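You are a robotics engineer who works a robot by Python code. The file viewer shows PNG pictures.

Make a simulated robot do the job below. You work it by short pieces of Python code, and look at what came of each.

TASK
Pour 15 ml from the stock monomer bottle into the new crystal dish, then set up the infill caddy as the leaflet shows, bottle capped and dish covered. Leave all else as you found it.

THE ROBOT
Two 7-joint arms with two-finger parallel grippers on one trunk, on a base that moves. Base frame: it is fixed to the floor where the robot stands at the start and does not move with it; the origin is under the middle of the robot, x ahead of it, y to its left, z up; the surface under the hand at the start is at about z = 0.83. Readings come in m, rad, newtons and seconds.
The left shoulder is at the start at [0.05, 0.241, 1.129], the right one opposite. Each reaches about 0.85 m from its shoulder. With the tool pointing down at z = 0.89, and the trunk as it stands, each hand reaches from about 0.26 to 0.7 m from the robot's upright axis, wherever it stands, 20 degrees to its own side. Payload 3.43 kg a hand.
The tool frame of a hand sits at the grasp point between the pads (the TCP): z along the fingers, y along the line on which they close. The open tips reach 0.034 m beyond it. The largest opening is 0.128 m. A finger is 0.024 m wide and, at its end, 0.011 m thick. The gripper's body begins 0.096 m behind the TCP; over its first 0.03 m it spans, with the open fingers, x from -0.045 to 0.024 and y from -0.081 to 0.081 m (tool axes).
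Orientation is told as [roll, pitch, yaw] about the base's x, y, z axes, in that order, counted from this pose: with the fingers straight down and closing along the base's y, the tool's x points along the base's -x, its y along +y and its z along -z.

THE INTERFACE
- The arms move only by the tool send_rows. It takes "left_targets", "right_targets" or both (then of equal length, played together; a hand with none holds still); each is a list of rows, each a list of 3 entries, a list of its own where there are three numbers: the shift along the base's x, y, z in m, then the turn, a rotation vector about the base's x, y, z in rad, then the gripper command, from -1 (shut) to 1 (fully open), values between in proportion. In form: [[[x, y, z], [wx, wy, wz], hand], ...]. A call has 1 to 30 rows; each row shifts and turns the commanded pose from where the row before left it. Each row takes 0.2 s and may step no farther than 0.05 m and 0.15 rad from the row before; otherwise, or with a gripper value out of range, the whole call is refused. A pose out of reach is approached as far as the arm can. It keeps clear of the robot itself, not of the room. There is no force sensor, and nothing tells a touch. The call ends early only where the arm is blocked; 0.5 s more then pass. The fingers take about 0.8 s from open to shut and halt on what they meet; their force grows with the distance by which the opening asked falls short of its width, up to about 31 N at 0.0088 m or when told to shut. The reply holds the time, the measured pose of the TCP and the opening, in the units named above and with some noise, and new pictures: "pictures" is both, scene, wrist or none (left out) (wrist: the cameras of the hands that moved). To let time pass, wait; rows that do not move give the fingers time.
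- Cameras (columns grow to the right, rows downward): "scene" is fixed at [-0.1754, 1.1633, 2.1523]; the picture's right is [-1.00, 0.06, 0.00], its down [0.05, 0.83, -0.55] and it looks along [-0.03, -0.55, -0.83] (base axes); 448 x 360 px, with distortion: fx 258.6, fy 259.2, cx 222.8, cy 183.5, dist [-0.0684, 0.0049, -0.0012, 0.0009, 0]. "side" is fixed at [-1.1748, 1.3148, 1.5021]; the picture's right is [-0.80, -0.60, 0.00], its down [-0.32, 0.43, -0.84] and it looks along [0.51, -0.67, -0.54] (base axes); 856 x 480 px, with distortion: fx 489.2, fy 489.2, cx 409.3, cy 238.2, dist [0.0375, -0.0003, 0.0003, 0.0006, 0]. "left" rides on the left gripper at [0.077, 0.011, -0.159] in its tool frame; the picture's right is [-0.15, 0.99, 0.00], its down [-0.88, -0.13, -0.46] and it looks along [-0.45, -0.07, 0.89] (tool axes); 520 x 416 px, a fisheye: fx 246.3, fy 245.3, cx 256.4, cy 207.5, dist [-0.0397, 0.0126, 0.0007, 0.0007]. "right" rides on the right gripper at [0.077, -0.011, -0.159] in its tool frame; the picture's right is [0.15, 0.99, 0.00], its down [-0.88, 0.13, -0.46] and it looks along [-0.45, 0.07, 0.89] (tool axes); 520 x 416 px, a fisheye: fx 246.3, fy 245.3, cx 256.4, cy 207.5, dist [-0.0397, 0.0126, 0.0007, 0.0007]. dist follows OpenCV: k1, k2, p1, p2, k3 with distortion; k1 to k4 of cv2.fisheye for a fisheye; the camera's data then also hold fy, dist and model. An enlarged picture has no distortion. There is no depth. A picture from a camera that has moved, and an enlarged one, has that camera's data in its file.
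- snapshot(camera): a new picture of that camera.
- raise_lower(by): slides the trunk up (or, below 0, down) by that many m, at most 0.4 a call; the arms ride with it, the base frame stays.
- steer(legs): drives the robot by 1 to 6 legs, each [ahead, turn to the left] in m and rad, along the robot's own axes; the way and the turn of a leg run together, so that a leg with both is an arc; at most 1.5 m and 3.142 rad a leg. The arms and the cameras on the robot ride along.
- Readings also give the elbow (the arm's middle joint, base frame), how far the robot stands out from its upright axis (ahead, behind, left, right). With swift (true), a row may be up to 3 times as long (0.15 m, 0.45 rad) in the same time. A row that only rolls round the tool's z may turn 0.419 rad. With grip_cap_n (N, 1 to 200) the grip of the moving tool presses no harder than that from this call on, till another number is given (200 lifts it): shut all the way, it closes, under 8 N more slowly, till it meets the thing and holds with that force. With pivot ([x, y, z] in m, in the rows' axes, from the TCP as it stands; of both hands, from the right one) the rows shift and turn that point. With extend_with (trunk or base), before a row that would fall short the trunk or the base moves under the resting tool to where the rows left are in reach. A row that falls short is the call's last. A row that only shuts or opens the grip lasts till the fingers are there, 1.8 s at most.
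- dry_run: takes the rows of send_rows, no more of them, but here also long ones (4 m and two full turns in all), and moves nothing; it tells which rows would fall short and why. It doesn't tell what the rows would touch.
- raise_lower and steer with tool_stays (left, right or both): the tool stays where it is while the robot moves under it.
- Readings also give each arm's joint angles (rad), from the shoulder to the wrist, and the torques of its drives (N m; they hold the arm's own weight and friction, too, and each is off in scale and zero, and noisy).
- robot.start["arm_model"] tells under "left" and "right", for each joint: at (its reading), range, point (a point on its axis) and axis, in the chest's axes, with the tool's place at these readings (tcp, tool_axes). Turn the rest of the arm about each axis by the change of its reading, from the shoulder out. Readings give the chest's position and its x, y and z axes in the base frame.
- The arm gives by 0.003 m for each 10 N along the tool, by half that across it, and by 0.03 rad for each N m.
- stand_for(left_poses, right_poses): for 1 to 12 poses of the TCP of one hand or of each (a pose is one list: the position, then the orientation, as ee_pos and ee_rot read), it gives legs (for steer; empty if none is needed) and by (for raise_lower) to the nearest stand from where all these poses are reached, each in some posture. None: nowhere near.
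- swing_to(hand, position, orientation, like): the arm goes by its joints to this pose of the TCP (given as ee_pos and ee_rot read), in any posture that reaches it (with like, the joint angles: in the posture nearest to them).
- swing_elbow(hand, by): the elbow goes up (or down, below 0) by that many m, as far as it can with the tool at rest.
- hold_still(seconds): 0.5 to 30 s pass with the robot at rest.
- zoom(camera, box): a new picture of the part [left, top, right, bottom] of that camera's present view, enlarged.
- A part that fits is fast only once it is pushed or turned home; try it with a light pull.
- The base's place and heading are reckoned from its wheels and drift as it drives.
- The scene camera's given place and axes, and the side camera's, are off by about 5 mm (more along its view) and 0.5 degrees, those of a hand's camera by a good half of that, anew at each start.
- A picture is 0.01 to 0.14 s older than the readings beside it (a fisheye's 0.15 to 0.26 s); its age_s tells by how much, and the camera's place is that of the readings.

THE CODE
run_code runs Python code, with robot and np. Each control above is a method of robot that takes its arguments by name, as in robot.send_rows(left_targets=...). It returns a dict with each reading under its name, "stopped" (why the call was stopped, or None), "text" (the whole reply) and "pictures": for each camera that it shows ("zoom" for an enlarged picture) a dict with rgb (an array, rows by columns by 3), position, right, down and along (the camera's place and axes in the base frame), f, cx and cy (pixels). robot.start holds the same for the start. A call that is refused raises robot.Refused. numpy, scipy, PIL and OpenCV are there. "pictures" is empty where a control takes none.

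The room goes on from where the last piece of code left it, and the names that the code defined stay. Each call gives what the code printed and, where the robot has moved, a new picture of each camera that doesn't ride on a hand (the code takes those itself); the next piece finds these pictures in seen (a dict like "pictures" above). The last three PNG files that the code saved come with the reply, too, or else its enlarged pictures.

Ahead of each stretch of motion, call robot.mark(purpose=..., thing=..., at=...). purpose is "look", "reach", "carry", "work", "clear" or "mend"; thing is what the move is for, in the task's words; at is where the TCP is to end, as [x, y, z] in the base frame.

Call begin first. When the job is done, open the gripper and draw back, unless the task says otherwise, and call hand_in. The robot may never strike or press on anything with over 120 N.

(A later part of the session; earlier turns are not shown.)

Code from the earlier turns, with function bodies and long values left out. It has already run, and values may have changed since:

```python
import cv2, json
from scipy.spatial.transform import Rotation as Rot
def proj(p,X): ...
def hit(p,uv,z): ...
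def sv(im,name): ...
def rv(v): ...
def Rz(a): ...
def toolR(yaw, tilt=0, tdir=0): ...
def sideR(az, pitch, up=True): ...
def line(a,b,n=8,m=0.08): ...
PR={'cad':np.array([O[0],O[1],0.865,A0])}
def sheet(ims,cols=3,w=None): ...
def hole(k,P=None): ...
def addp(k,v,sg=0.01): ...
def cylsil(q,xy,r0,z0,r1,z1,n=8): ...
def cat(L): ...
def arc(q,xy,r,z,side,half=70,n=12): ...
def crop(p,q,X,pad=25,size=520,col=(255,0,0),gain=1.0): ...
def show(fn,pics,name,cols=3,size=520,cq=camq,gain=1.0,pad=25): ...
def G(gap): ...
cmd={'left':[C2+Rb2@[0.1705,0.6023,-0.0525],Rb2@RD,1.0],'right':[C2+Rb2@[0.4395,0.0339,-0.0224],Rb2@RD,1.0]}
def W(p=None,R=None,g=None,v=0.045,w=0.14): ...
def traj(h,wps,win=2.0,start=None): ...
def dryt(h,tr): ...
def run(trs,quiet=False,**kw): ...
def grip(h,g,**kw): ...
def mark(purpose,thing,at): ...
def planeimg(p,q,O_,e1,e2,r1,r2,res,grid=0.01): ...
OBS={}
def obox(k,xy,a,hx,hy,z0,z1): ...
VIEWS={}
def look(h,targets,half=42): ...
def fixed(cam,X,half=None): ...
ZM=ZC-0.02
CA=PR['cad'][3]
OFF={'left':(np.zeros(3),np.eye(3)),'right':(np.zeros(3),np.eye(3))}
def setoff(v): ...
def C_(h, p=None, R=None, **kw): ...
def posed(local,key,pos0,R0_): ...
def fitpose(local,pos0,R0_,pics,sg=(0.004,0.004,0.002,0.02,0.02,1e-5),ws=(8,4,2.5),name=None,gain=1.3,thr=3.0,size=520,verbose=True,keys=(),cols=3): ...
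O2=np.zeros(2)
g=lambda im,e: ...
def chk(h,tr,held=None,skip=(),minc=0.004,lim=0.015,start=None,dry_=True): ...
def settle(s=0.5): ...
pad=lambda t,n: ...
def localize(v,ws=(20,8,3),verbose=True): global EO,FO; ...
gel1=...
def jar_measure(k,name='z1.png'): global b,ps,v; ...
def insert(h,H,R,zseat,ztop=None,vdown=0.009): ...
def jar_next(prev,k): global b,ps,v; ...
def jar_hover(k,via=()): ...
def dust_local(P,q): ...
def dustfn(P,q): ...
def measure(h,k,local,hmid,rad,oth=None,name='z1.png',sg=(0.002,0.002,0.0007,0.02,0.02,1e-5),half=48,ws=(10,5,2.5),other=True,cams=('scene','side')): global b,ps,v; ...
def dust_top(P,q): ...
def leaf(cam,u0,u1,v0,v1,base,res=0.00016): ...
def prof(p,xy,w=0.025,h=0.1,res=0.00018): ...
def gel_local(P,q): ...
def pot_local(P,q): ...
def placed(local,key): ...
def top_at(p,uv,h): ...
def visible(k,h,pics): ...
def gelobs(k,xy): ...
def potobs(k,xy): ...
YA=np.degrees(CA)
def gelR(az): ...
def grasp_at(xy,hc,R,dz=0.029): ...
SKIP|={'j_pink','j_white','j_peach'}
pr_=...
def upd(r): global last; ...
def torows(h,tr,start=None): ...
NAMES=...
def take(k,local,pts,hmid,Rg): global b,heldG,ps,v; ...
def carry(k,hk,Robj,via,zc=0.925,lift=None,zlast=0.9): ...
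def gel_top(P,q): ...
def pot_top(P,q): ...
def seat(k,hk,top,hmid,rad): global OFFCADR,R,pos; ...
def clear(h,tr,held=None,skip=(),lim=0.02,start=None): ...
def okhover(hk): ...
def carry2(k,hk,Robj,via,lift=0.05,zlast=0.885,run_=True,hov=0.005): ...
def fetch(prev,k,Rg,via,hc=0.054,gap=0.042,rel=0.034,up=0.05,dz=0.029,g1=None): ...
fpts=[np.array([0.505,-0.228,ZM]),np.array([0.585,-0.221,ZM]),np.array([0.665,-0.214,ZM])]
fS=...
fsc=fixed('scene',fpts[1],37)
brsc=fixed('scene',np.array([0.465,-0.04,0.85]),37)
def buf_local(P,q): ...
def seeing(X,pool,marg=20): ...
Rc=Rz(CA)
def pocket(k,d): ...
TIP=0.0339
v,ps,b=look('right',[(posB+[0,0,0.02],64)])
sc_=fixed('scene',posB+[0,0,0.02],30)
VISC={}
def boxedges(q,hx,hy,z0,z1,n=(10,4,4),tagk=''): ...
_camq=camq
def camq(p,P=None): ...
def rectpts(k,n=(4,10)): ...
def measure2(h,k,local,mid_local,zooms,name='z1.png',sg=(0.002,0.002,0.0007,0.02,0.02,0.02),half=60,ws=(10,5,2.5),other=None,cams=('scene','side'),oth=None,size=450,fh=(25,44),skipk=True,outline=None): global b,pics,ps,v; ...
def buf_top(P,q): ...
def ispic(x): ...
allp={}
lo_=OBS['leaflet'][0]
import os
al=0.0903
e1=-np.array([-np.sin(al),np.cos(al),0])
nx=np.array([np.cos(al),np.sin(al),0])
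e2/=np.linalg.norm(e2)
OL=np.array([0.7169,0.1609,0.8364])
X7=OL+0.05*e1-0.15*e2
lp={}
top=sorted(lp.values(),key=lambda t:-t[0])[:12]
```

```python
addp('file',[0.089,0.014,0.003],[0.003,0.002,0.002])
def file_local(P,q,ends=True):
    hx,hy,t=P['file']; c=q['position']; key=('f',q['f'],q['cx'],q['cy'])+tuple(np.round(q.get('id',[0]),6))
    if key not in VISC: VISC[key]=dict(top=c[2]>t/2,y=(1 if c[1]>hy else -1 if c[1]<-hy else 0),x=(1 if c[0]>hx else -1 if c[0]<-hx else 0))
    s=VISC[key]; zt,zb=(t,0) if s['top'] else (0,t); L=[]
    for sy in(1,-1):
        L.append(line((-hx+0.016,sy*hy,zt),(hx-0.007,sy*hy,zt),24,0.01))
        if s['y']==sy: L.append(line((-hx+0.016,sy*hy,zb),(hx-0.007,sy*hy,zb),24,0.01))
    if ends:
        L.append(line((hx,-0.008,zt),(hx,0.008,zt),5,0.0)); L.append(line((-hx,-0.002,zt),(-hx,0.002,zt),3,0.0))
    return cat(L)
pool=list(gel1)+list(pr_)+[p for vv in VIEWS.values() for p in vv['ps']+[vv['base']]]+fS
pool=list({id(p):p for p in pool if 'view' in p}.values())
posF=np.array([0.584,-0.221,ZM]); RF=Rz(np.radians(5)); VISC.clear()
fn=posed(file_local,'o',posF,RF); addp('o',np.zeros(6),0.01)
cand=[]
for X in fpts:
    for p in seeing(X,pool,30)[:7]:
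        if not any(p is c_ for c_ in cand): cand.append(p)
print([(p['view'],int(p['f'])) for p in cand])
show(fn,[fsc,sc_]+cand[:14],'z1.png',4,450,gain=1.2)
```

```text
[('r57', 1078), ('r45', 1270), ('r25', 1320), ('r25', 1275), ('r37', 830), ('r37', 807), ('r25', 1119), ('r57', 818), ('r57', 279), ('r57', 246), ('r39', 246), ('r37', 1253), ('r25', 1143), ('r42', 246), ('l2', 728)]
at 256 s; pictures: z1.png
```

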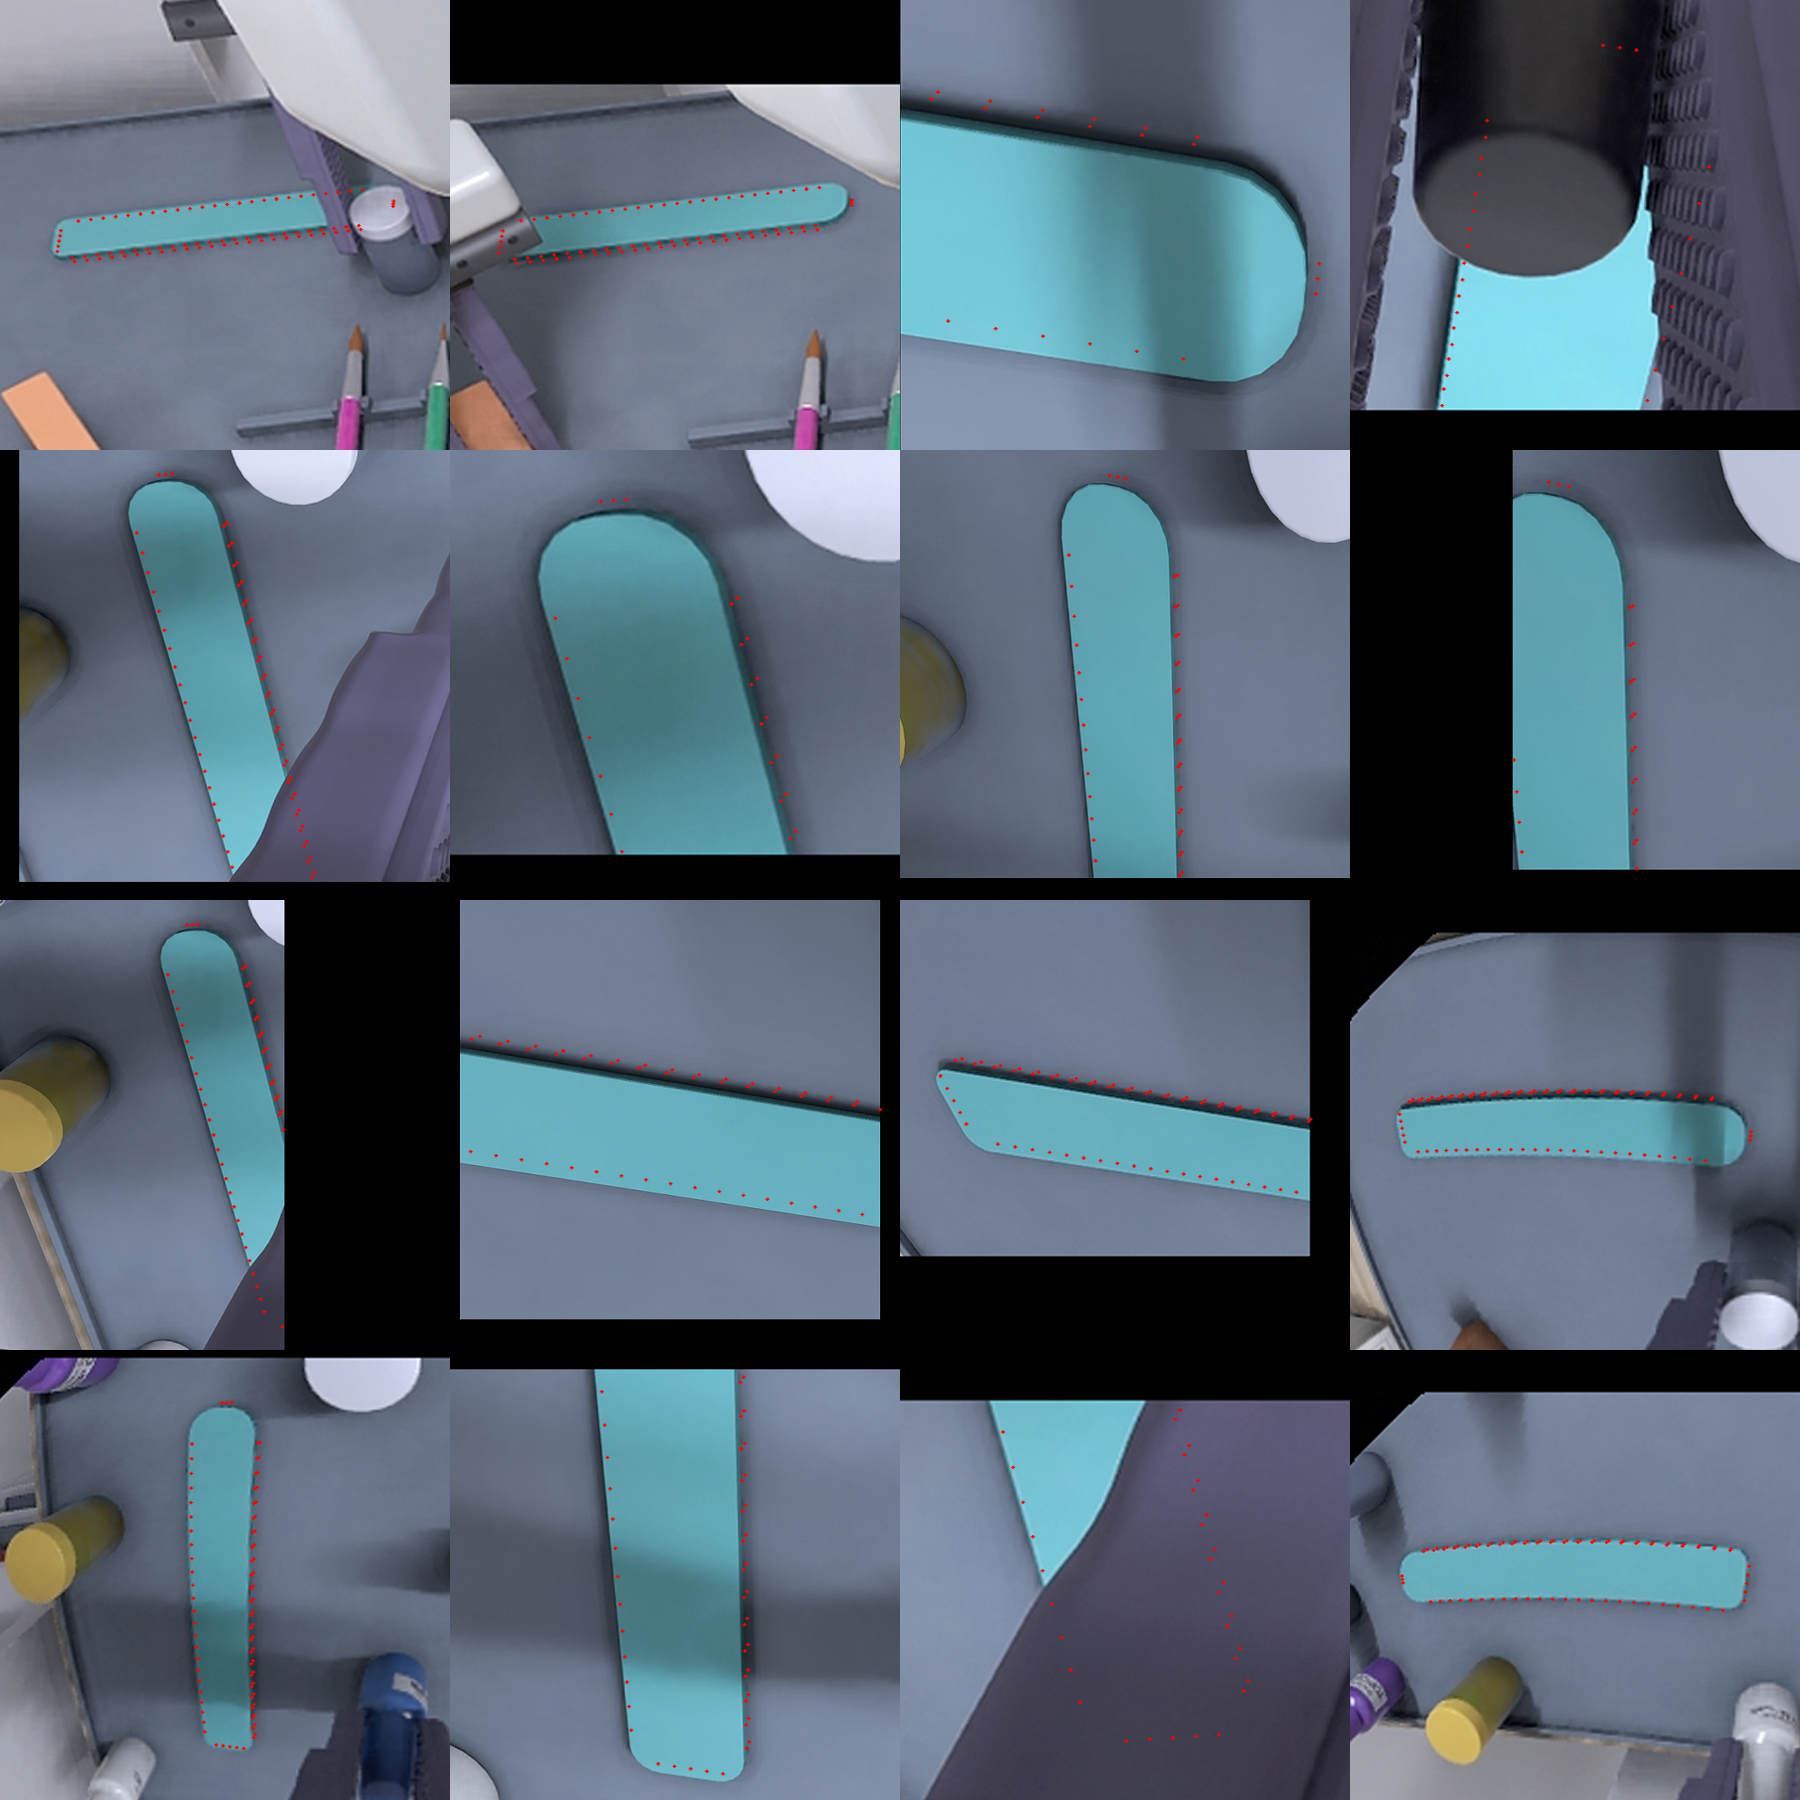

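```python
fp_=[cand[2],cand[3],cand[4],cand[11],cand[14],cand[10],cand[13]]
posF,RF=fitpose(file_local,posF+[0.0015,-0.0005,0],RF,fp_,sg=(0.004,0.004,0.0002,1e-5,1e-5,0.05),ws=(12,8,4,2.5),keys=['file'],name='z1.png',size=450,cols=4)
print(posF,np.degrees(np.arctan2(RF[1,0],RF[0,0])),PR['file']*[2,2,1])
q=camq(cand[14]); 
sv(planeimg(cand[14],q,posF+RF@[0.089,0,0],RF[:,1]*-1,np.array([0,0,-1.]),(-0.03,0.03),(-0.015,0.01),0.0001,grid=0.005),'z2.png')
```

```text
n 341 med 0.44 inl 0.74
   o [ 0.002  -0.001   0.0003 -0.      0.      0.0061] [0.0001 0.     0.0001 0.     0.     0.0005]
   file [0.0897 0.014  0.0004] [0.0001 0.     0.0001]
[ 0.5875 -0.2225  0.8349] 5.351765236839106 [0.1793 0.0281 0.0004]
at 256 s; pictures: z1.png, z2.png
```

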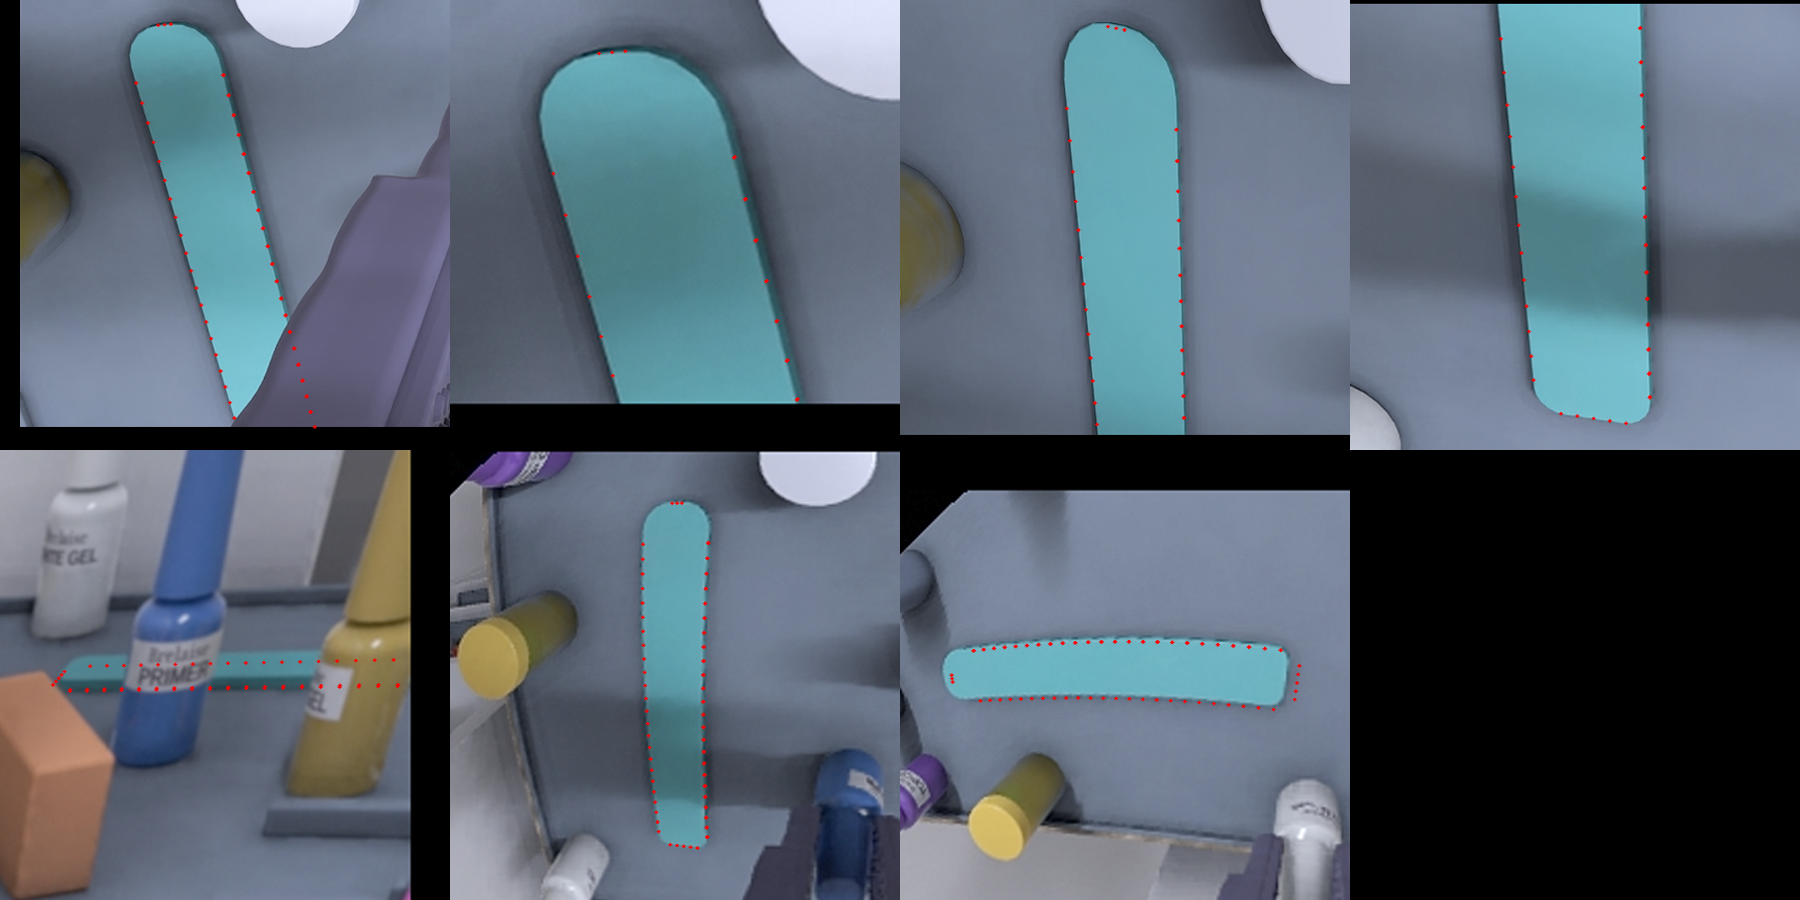

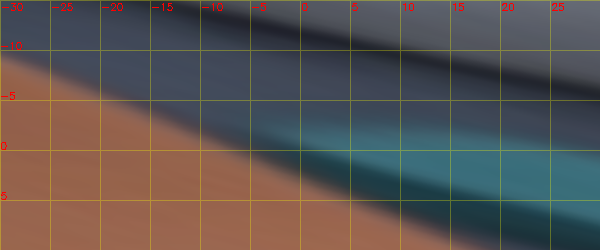

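```python
im1=planeimg(cand[14],camq(cand[14]),posF+RF@[0,0.014,0],-RF[:,0],np.array([0,0,-1.]),(-0.1,0.0),(-0.012,0.006),0.00007,grid=0.002)
im2=planeimg(fS[1],camq(fS[1]),posF+RF@[0,-0.0115,0],RF[:,0],np.array([0,0,-1.]),(-0.05,0.05),(-0.012,0.006),0.00007,grid=0.002)
sv(np.vstack([g(im1,1.5),g(im2,1.5)]) if callable(g) else np.vstack([im1,im2]),'z2.png')
addp('file',[0.089,0.014,0.003],[0.001,0.0005,1e-5]); VISC.clear()
posF,RF=fitpose(file_local,posF-[0.001,0,0.0003],RF,fp_[:6],sg=(0.004,0.004,0.0002,1e-5,1e-5,0.05),ws=(6,4,2.5),keys=['file'])
print(posF,np.degrees(np.arctan2(RF[1,0],RF[0,0])),PR['file']*[2,2,1])
```

```text
n 283 med 0.60 inl 0.74
   o [-0.0002  0.0003  0.0001 -0.     -0.     -0.0015] [0.0001 0.     0.0001 0.     0.     0.0006]
   file [0.0891 0.0136 0.003 ] [0.0001 0.     0.    ]
[ 0.5863 -0.2222  0.8348] 5.268130688881707 [0.1782 0.0272 0.003 ]
at 256 s; pictures: z2.png
```

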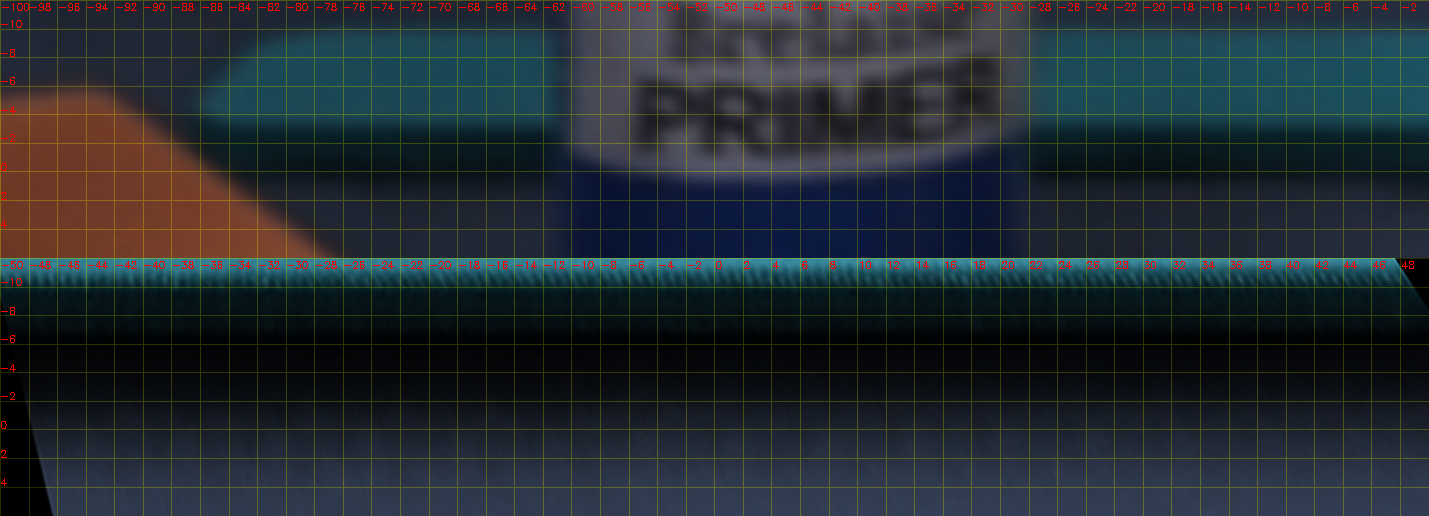

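```python
addp('file',[0.089,0.0138,0.0032],[0.001,0.0005,1e-5])
azF=5.3; sR=-0.042
RtF=toolR(azF); pF=np.r_[(posF+RF@[sR,0,0])[:2],ZM+TIP]
def Rx(a): return rv(np.array([a,0,0.]))
def filepose(az,roll): return Rz(np.radians(az))@Rx(np.radians(roll))
MR=np.array([[-1,0,0],[0,1,0],[0,0,-1.]]).T   # right tool axes in the file frame
ML=np.array([[1,0,0],[0,0,-1.],[0,-1,0]]).T; ML[:,1]=np.cross(ML[:,2],ML[:,0]); print(np.linalg.det(ML),ML)
DEP=0.007
def rtool(Fc,Rf): return Fc+Rf@[sR,0,TIP],Rf@MR
def ltool(Fc,Rf,back=0): return Fc+Rf@[0,0.0138-DEP+TIP+back,0.0016],Rf@ML
Rslot=filepose(YA+90,90); Fslot=hole('slot')+[0,0,-0.02+0.0138]-Rslot@[0,0,0.0016]
pLs,RLs=ltool(Fslot,Rslot); print(pLs,np.round(RLs,2))
p0,R0_,g0=cmd['right']
trF=traj('right',[W(p0+[0,0,0.04],v=0.03,g=G(0.04)),W([0.525,0.12,0.96],toolR(75)),W([0.56,-0.03,0.955],toolR(42)),W(pF+[0,0.01,0.05],RtF,g=G(0.046)),W(pF+[0,0,0.02],v=0.03),W(pF+[0,0,0.004],v=0.02)],start=[p0,R0_,G(0.036)])
chk('right',trF,start=[p0,R0_,G(0.036)],minc=-1,lim=0.03)
for Fc,az,roll in [(np.array([0.50,0.17,1.0]),20,50),(np.array([0.50,0.2,0.99]),30,55),(np.array([0.52,0.15,1.0]),25,45)]:
    Rf=filepose(az,roll); pr,Rr=rtool(Fc,Rf); pl,Rl=ltool(Fc,Rf)
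    t2=traj('right',[W(pF+[0,0,0.05]),W([0.55,-0.05,0.98],rtool(Fc,filepose(az/2,roll/2))[1]),W(pr,Rr)],start=trF[-1])
    print(Fc,az,roll,np.round(pr,3),np.round(pl,3)); print(' R',dryt('right',trF+t2)[:200])
    tl=traj('left',[W([0.48,0.5,1.08],toolR(-70,10,-80)),W([0.5,0.35,1.08],toolR(-120,25,-70)),W(*ltool(Fc,Rf,0.05)),W(pl,Rl)])
    tl2=traj('left',[W(pLs+[0,0,0.06],RLs),W(pLs)],start=tl[-1])
    print(' L',len(tl),len(tl2),dryt('left',tl+tl2)[:300])
```

```text
1.0 [[ 1. -0.  0.]
 [ 0.  0. -1.]
 [ 0.  1.  0.]]
[0.4291 0.2181 0.8891] [[-0.09  1.    0.  ]
 [ 1.    0.09  0.  ]
 [ 0.    0.   -1.  ]]
rows 17 clear {'hand:caddy': (5.6, 0), 'hand:gold': (18.9, 1), 'hand:buffer': (5.1, 0), 'hand:purple': (9.9, 3), 'hand:goldpot': (25.4, 3), 'hand:matR': (3.2, 16), 'hand:file': (8.5, 16), 'hand:bench': (11.2, 16)} | every row is in reach
[0.5  0.17 1.  ] 20 50 [0.469 0.131 1.022] [0.491 0.193 1.032]
 R every row is in reach
 L 22 14 left hand would fall short: row 14, 15, 16, 17, 18, 19, 20, 21, 22, 23, 24, 25, 26, 27, 28, 29, 30 (row 14: the arm would meet the other arm; short by 0.023 m and 0.14 rad; the last pose is in reach with the trunk moved by -0.3 m; with extend_with the robot looks for a place from which the rows are 
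[0.5  0.2  0.99] 30 55 [0.478 0.155 1.009] [0.489 0.219 1.024]
 R every row is in reach
 L 21 12 left hand would fall short: row 16, 17, 18, 19, 20, 21, 22, 23, 24, 25, 26, 27, 28, 29, 30 (row 16: the arm would meet the other arm; short by 0.052 m and 0.279 rad; the last pose is in reach with the trunk moved by -0.3 m; with extend_with the robot looks for a place from which the rows are in reac
[0.52 0.15 1.  ] 25 45 [0.492 0.111 1.024] [0.508 0.175 1.03 ]
 R every row is in reach
 L 22 14 left hand would fall short: row 14, 15, 16, 17, 18, 19, 20, 21, 22, 23, 24, 25, 26, 27, 28, 29, 30 (row 14: the arm would meet the other arm; short by 0.024 m and 0.122 rad; the last pose is in reach with the trunk moved by -0.3 m; with extend_with the robot looks for a place from which the rows are
at 256 s; pictures: scene, side
```

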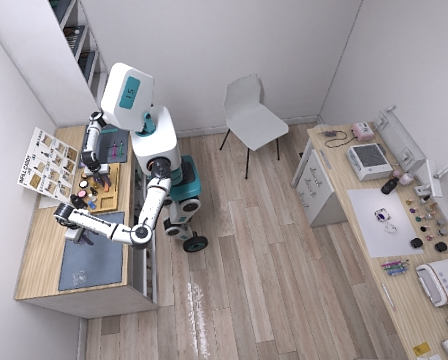

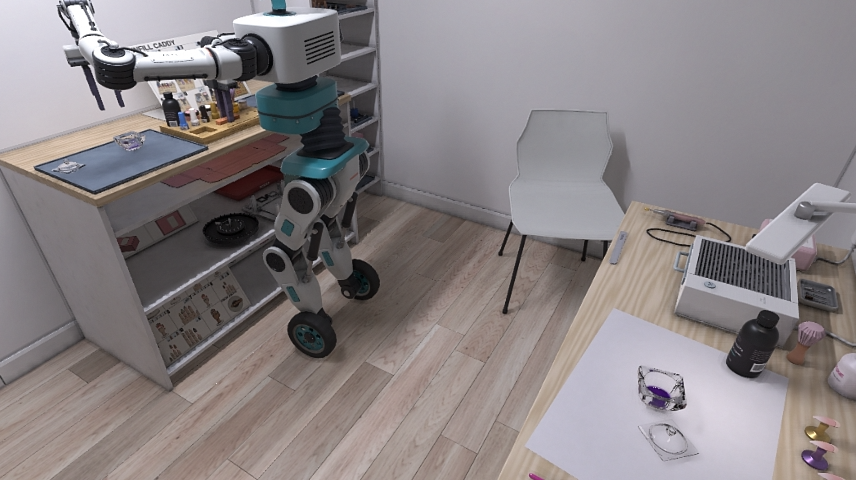

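```python
bpts=[np.array([0.465,0.02,0.85]),np.array([0.465,-0.04,0.85]),np.array([0.465,-0.11,0.85])]
cand=[]
for X in bpts:
    for p in seeing(X,pool,30)[:8]:
        if not any(p is c_ for c_ in cand): cand.append(p)
print([(i,p['view'],int(p['f'])) for i,p in enumerate(cand)])
Xs=np.array([[x,y,0.85] for x in(0.42,0.51) for y in(-0.14,-0.09,-0.04,0.0,0.05)])
sv(sheet([crop(p,camq(p),Xs,15,450,gain=1.3,col=None) for p in cand[:16]],4),'z1.png')
```

```text
[(0, 'r25', 1263), (1, 'r57', 1154), (2, 'r45', 613), (3, 'r45', 523), (4, 'r54', 471), (5, 'r51', 510), (6, 'r56', 246), (7, 'r59', 246), (8, 'r57', 1397), (9, 'r25', 1358), (10, 'r39', 259), (11, 'r39', 253), (12, 'r57', 1271), (13, 'r48', 246), (14, 'r37', 260)]
at 256 s; pictures: z1.png
```

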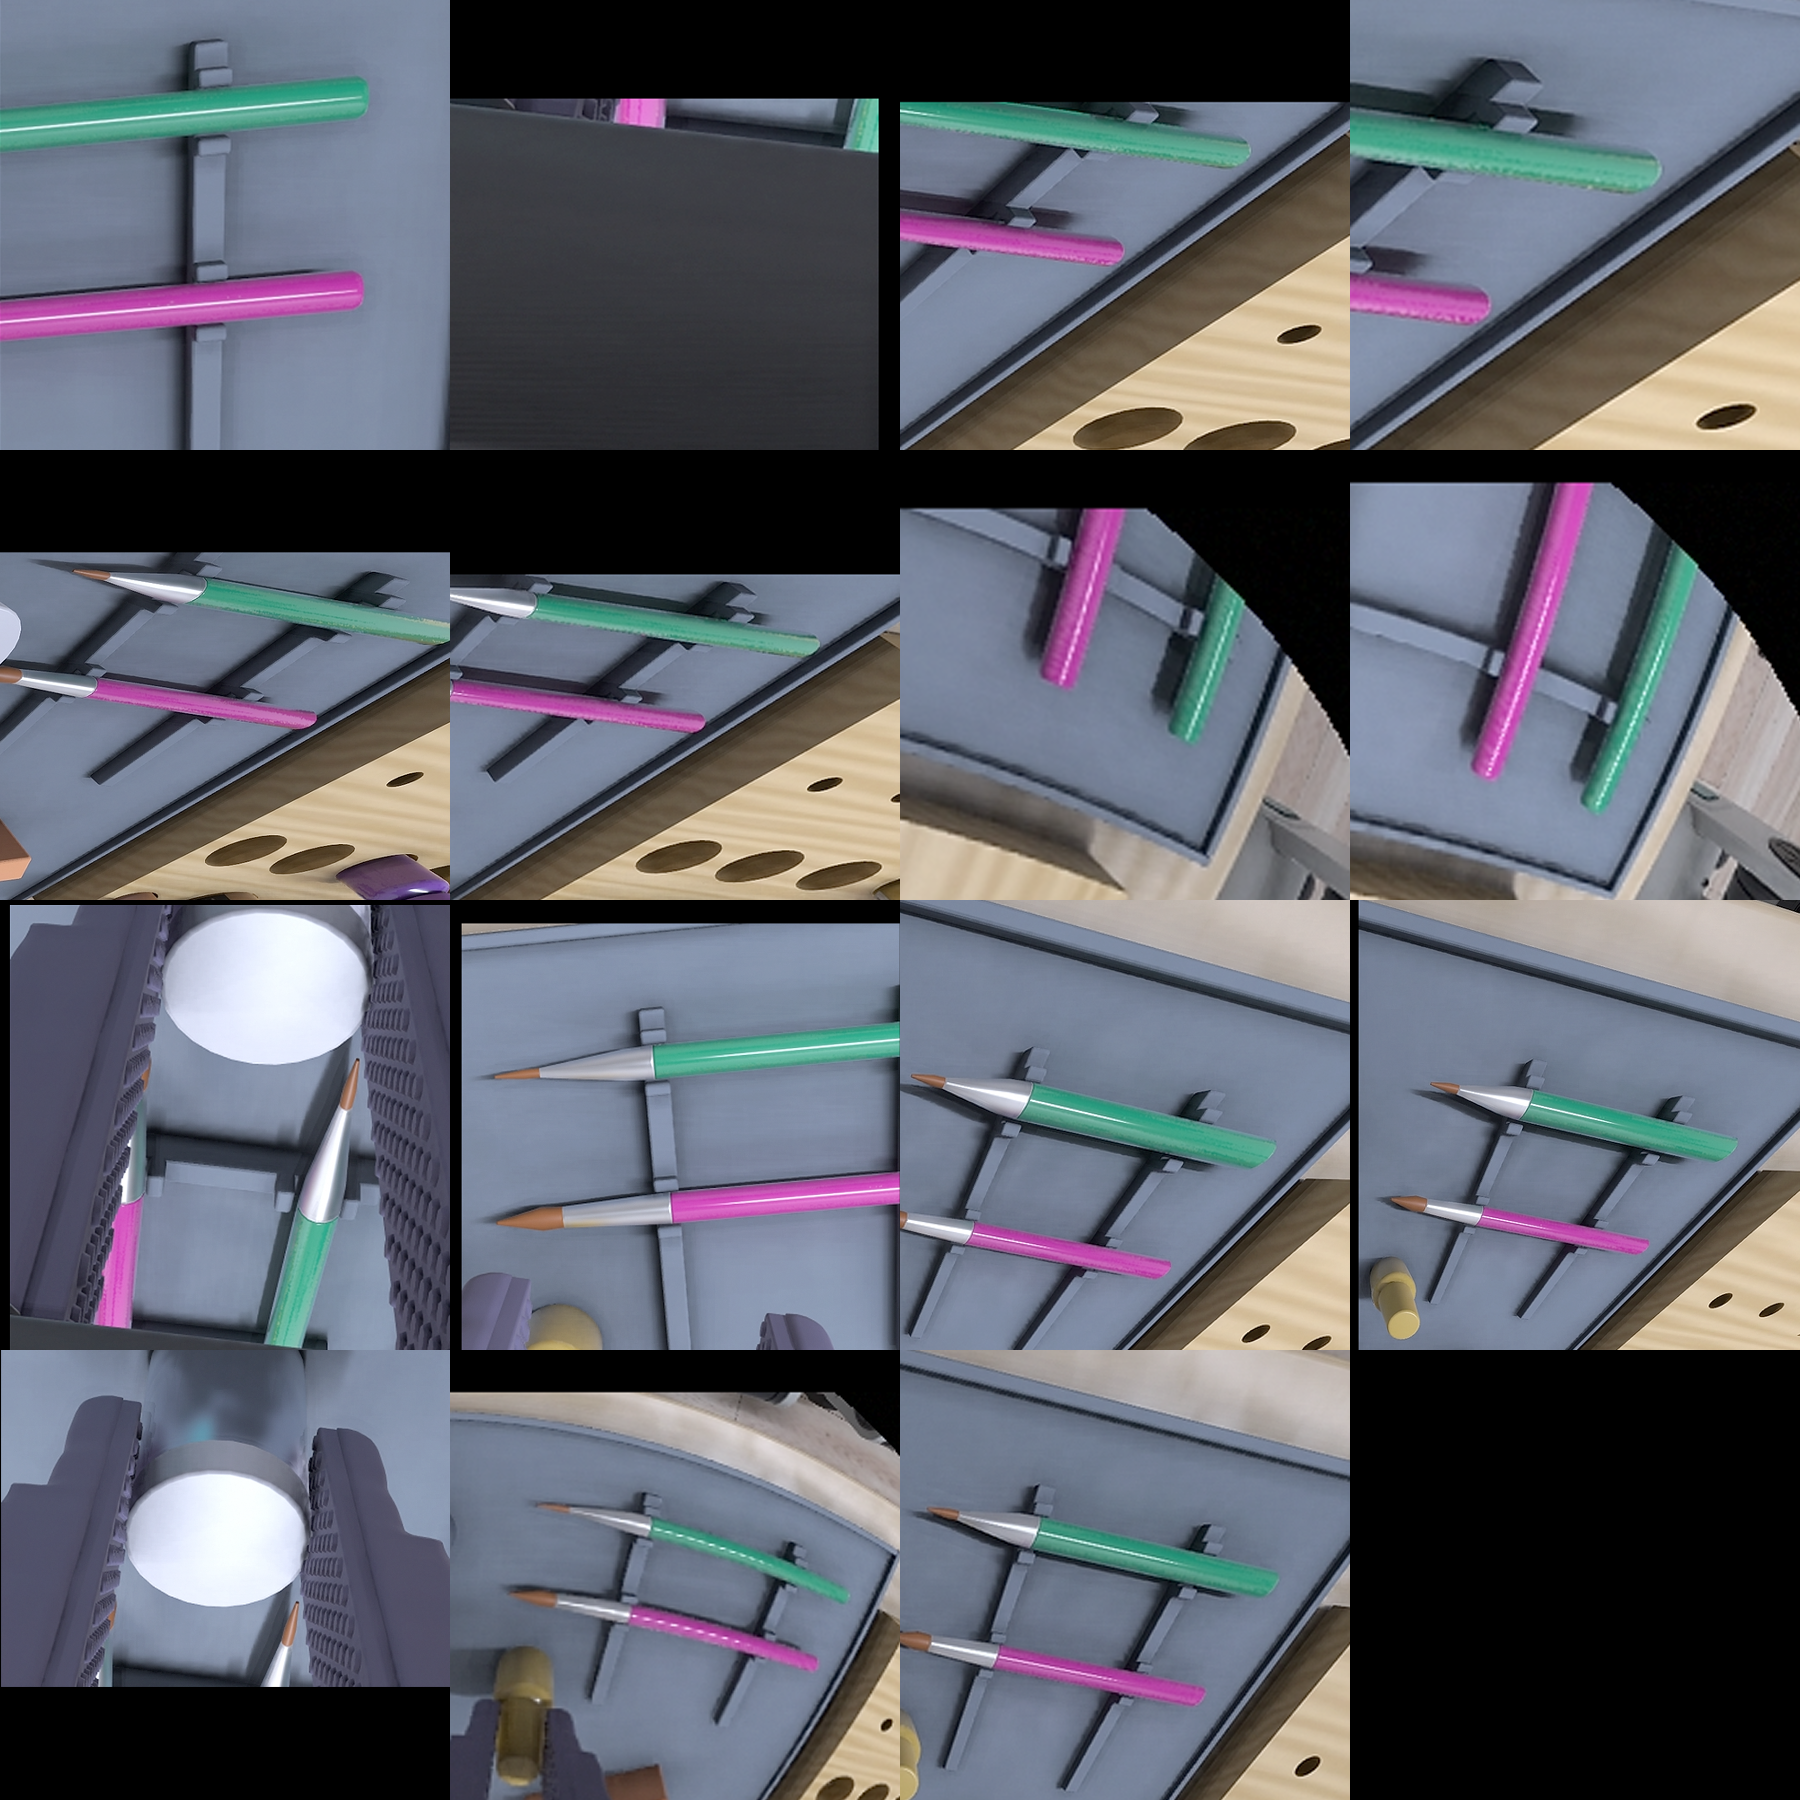

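```python
def cmask(p,col):
    im=p['rgb'].astype(int); r_,g_,b_=im[...,0],im[...,1],im[...,2]
    return ((r_>g_+60)&(b_>g_+40)) if col=='pink' else ((g_>r_+45)&(g_>b_+15))
BR={}
for col in ['pink','green']:
    for p in [cand[11],cand[13],brsc]:
        m=cmask(p,col); vv,uu=np.nonzero(m); X=hit(camq(p),np.c_[uu,vv].astype(float),0.849)
        X=X[(X[:,0]>0.40)&(X[:,0]<0.52)&(X[:,1]>-0.1)&(X[:,1]<0.06)]
        k_=np.polyfit(X[:,1],X[:,0],1); print(col,p['view'],np.round(np.percentile(X[:,1],[0.2,99.8]),4),np.round(np.polyval(k_,[-0.08,0.04]),4))
```

```text
pink r39 [-0.07    0.0445] [0.4893 0.4783]
pink r48 [-0.0707  0.0427] [0.4887 0.4778]
pink None [-0.0742  0.044 ] [0.4898 0.4783]
green r39 [-0.0755  0.0384] [0.4439 0.4331]
green r48 [-0.076   0.0364] [0.4436 0.4328]
green None [-0.0788  0.037 ] [0.4442 0.433 ]
at 256 s; pictures: none, as the robot has not moved
```

```python
addp('br',[0.0044,0.0045,0.114],[0.001,0.001,0.004])
def brush_local(P,q,z0=0.003,end=True,n=24):
    r0,r1,hl=P['br']; ra=r0+(r1-r0)*z0/hl
    L=[cylsil(q,O2,ra,z0,r1,hl-0.002,n),arc(q,O2,r1,hl,'near',50,5)]
    if end: L.append(arc(q,O2,r0-0.0006,0.0003,'near' if q['position'][2]>0.0 else 'far',35,4))
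    return cat(L)
Rbr=np.array([Rc[:,0],[0,0,1.],-Rc[:,1]]).T; print(np.linalg.det(Rbr))
bpics=[cand[0],cand[9],cand[10],cand[4],cand[2],cand[7],cand[6],cand[13]]
for col,x0,y0 in [('pink',0.478,0.0425),('green',0.4331,0.0365)]:
    pos_,R_=fitpose(brush_local,np.array([x0,y0,0.849]),Rbr,bpics,sg=(0.003,0.003,0.004,0.02,1e-5,0.02),ws=(12,8,4,2.5),keys=['br'],name='z1.png' if col=='pink' else 'z2.png',size=400,cols=4)
    BR[col]=(pos_,R_,PR['br'].copy()); print(col,pos_,R_[:,2],PR['br'])
```

```text
0.9999999999999999
n 361 med 0.36 inl 0.94
   o [ 0.0002  0.0007 -0.002  -0.0014 -0.     -0.0004] [0.0001 0.0001 0.0001 0.0019 0.     0.0009]
   br [0.0049 0.0049 0.1154] [0.0001 0.     0.0001]
pink [0.4782 0.0432 0.847 ] [ 0.0923 -0.9957  0.0014] [0.0049 0.0049 0.1154]
n 350 med 0.51 inl 0.80
   o [ 0.0005  0.0011 -0.0024 -0.0048 -0.     -0.001 ] [0.     0.0001 0.0001 0.0022 0.     0.0007]
   br [0.0047 0.0048 0.1155] [0.     0.     0.0001]
green [0.4336 0.0376 0.8466] [ 0.0917 -0.9958  0.0048] [0.0047 0.0048 0.1155]
at 256 s; pictures: z1.png, z2.png
```

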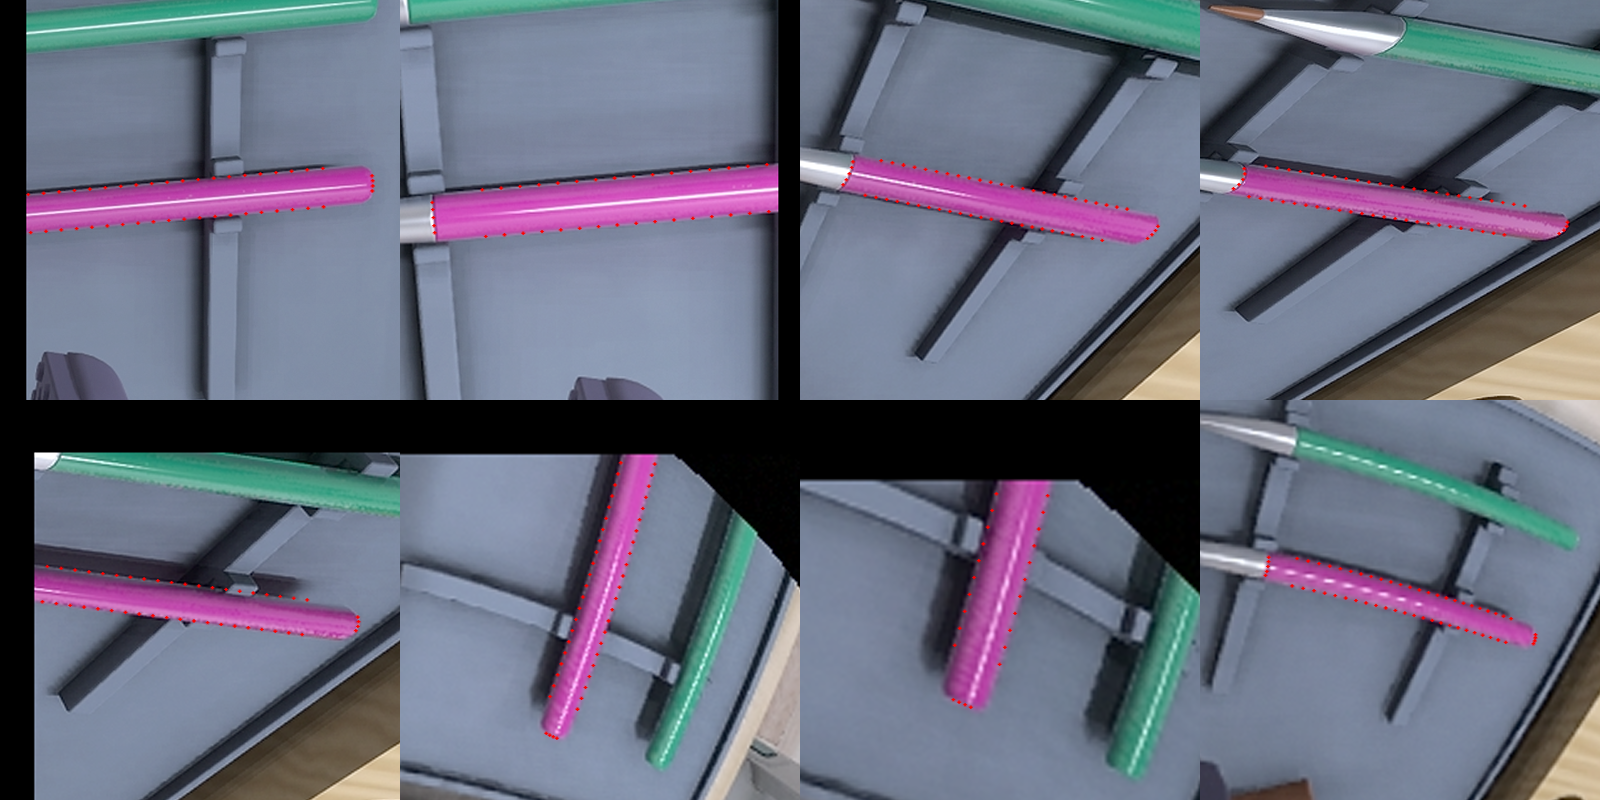

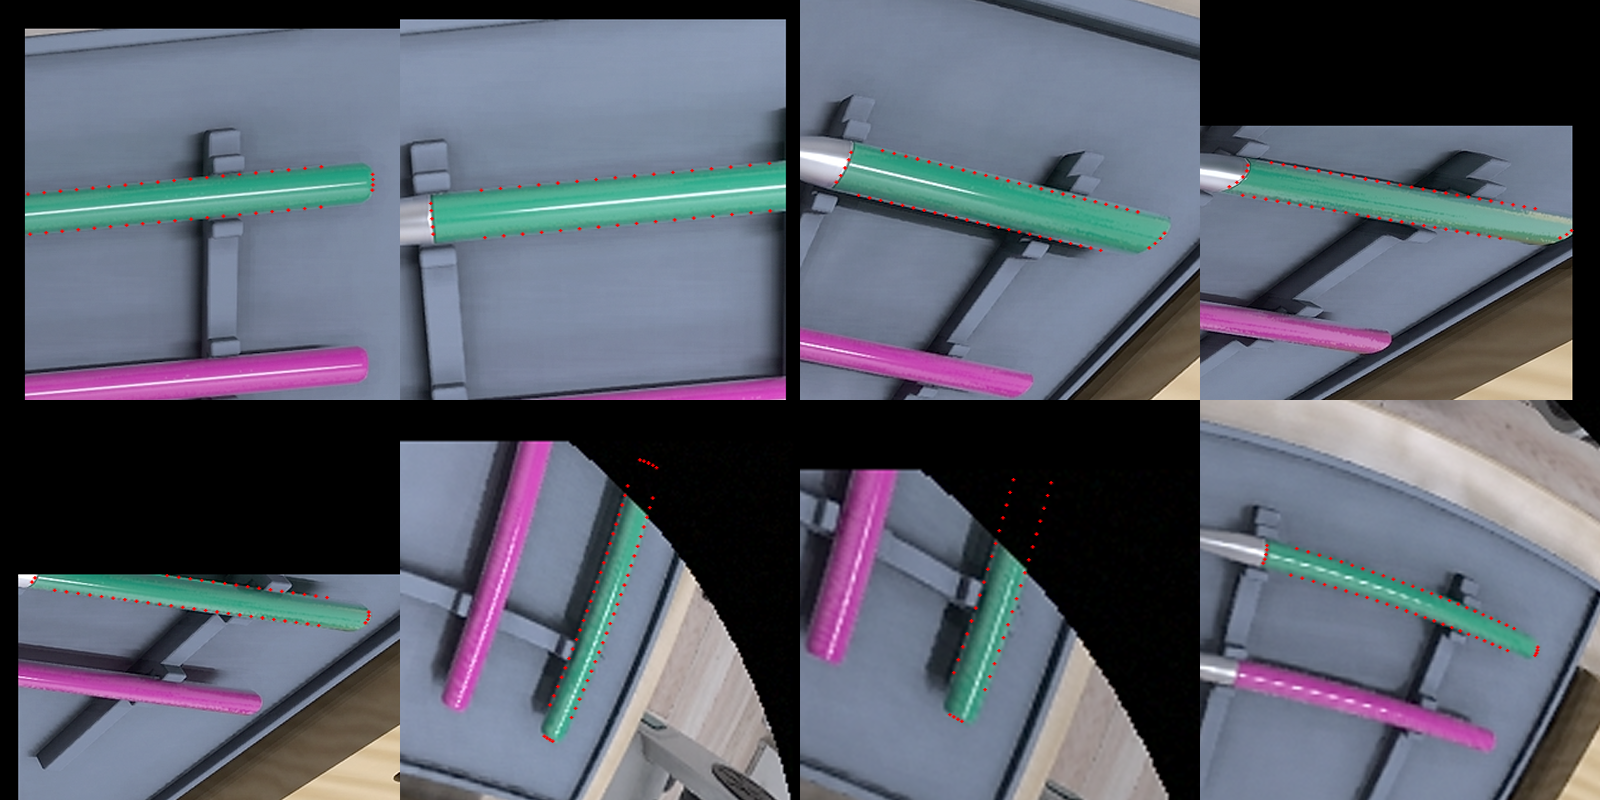

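```python
addp('br',[0.0047,0.0047,0.1154],[0.0003,0.0003,0.001])
SC_=0.066
def brushtool(col,back=0.0,dz=-0.0012):
    pos_,R_,_=BR[col]; Rt_=sideR(95.3,45,up=True); c=np.r_[(pos_+R_[:,2]*SC_)[:2],0.8469+dz]
    return c-(TIP+back)*Rt_[:,2],Rt_
def sub(tr,n): return [tr[i] for i in np.unique(np.round(np.linspace(0,len(tr)-1,n+1)).astype(int))[1:]]
def dry2(phases):
    L_,R_=[],[]; pl,pr=cmd['left'],cmd['right']
    for tl,tr,n in phases:
        tl=tl or [pl]; tr=tr or [pr]; m=max(len(tl),len(tr),n+1); tl=pad(tl,m); tr=pad(tr,m); L_+=sub(tl,n); R_+=sub(tr,n); pl,pr=tl[-1],tr[-1]
    return robot.dry_run(left_targets=torows('left',L_),right_targets=torows('right',R_))['text']
for Fc,az,roll in [(np.array([0.50,0.17,1.0]),20,50),(np.array([0.49,0.2,0.985]),30,55),(np.array([0.52,0.15,1.0]),25,45)]:
    Rf=filepose(az,roll); pr,Rr=rtool(Fc,Rf); pl,Rl=ltool(Fc,Rf)
    t2=traj('right',[W(pF+[0,0,0.05]),W([0.55,-0.05,0.98],rtool(Fc,filepose(az/2,roll/2))[1]),W(pr,Rr)],start=trF[-1])
    tl=traj('left',[W([0.48,0.5,1.08],toolR(-70,10,-80)),W([0.5,0.35,1.08],toolR(-120,25,-70)),W(*ltool(Fc,Rf,0.05)),W(pl,Rl)])
    t3=traj('right',[W(pr-0.04*Rr[:,2]),W(*brushtool('pink',0.06))],start=t2[-1])
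    tl2=traj('left',[W(pLs+[0,0,0.06],RLs),W(pLs)],start=tl[-1])
    print(Fc,az,roll,len(t2),len(tl),len(t3),len(tl2),dry2([(None,trF,6),(tl,t2,11),(None,t3,5),(tl2,None,7)])[:500])
```

```text
[0.5  0.17 1.  ] 20 50 12 22 15 14 every row is in reach
[0.49  0.2   0.985] 30 55 12 21 16 12 every row is in reach
[0.52 0.15 1.  ] 25 45 11 22 16 14 every row is in reach
at 256 s; pictures: scene, side
```

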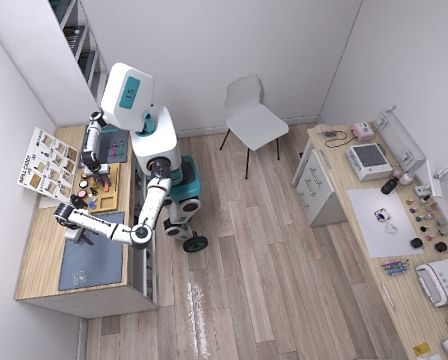

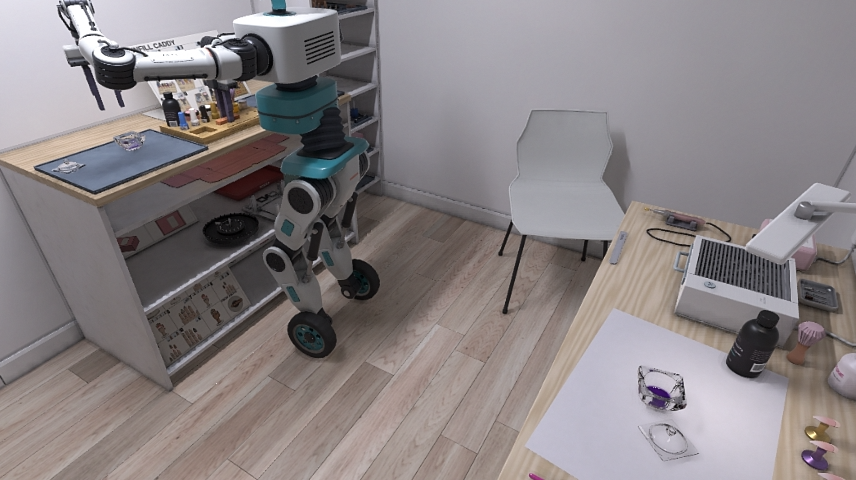

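```python
NAMES['file']='nail file'
p0,R0_,g0=cmd['right']; mark('clear','buffer',p0+[0,0,0.04]); grip('right',G(0.036),quiet=True)
OFF['right']=(np.array([0.0009,0.001,-0.002]),rv(np.array([0.0,0.004,-0.002])))
trF=traj('right',[W(p0+[0,0,0.045],v=0.03,g=G(0.04)),W([0.52,0.12,0.965],toolR(75)),W([0.56,-0.03,0.955],toolR(42)),C_('right',pF+[0,0.01,0.05],RtF,g=G(0.044)),C_('right',pF+[0,0,0.02],v=0.03),C_('right',pF+[0,0,0.004],v=0.02)])
chk('right',trF,minc=0.002,lim=0.02); mark('reach','nail file',pF); run({'right':trF}); settle()
v,ps,b=look('right',[(posF+RF@[-0.06,0,0],50),(posF+RF@[0.04,0,0],45),hole('b2'),hole('p2'),hole('slot')]); Pt,Rt=localize(v,ws=(12,6,3)); VISC.clear()
pos,R=fitpose(file_local,posF,RF,ps[:2]+[b],sg=(0.004,0.004,0.002,0.004,0.004,0.02),ws=(14,8,4,2.5),name='z1.png',size=520)
print('file in tool',np.round(Rt.T@(pos-Pt)*1000,1),np.round(Rot.from_matrix(Rt.T@R@MR).as_rotvec()*1000,1),'tip height by view',Pt[2]-TIP-ZM)
```

```text
rows 17 clear {'hand:caddy': (3.8, 0), 'hand:buffer': (3.4, 0), 'hand:purple': (14.8, 3), 'hand:matR': (3.3, 16), 'hand:file': (6.7, 16), 'hand:bench': (11.3, 16)} | every row is in reach
t 260.7 right pos [ 0.5454 -0.2234  0.875 ] err mm [1.8 3.7 0.5] mrad [ 3.2  2.3 -0.5] gap 0.044 
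   q [1.152, 1.606, -1.37, 1.765, 1.545, -1.351, 0.305] tau [5.89, 6.01, 6.55, -0.46, -0.05, 0.04, -0.15] chest z 1.1757
r65 n 99 med 0.17 view corr [-1.8  1.1  0.2  0.5 -2.2 -1.3] | tool-cmd mm [ 2.38  2.4  -0.93] mrad [ 1.7  1.5 -0.3]
n 82 med 0.44 inl 1.00
   o [ 0.0003  0.0008  0.0023  0.0001 -0.0004  0.0037] [0.0001 0.     0.0003 0.004  0.0036 0.0007]
file in tool [-40.7  -0.6  36.6] [ 1.4  2.3 -1.4] tip height by view 0.005071398724671106
at 261 s; pictures: scene, side, z1.png
```

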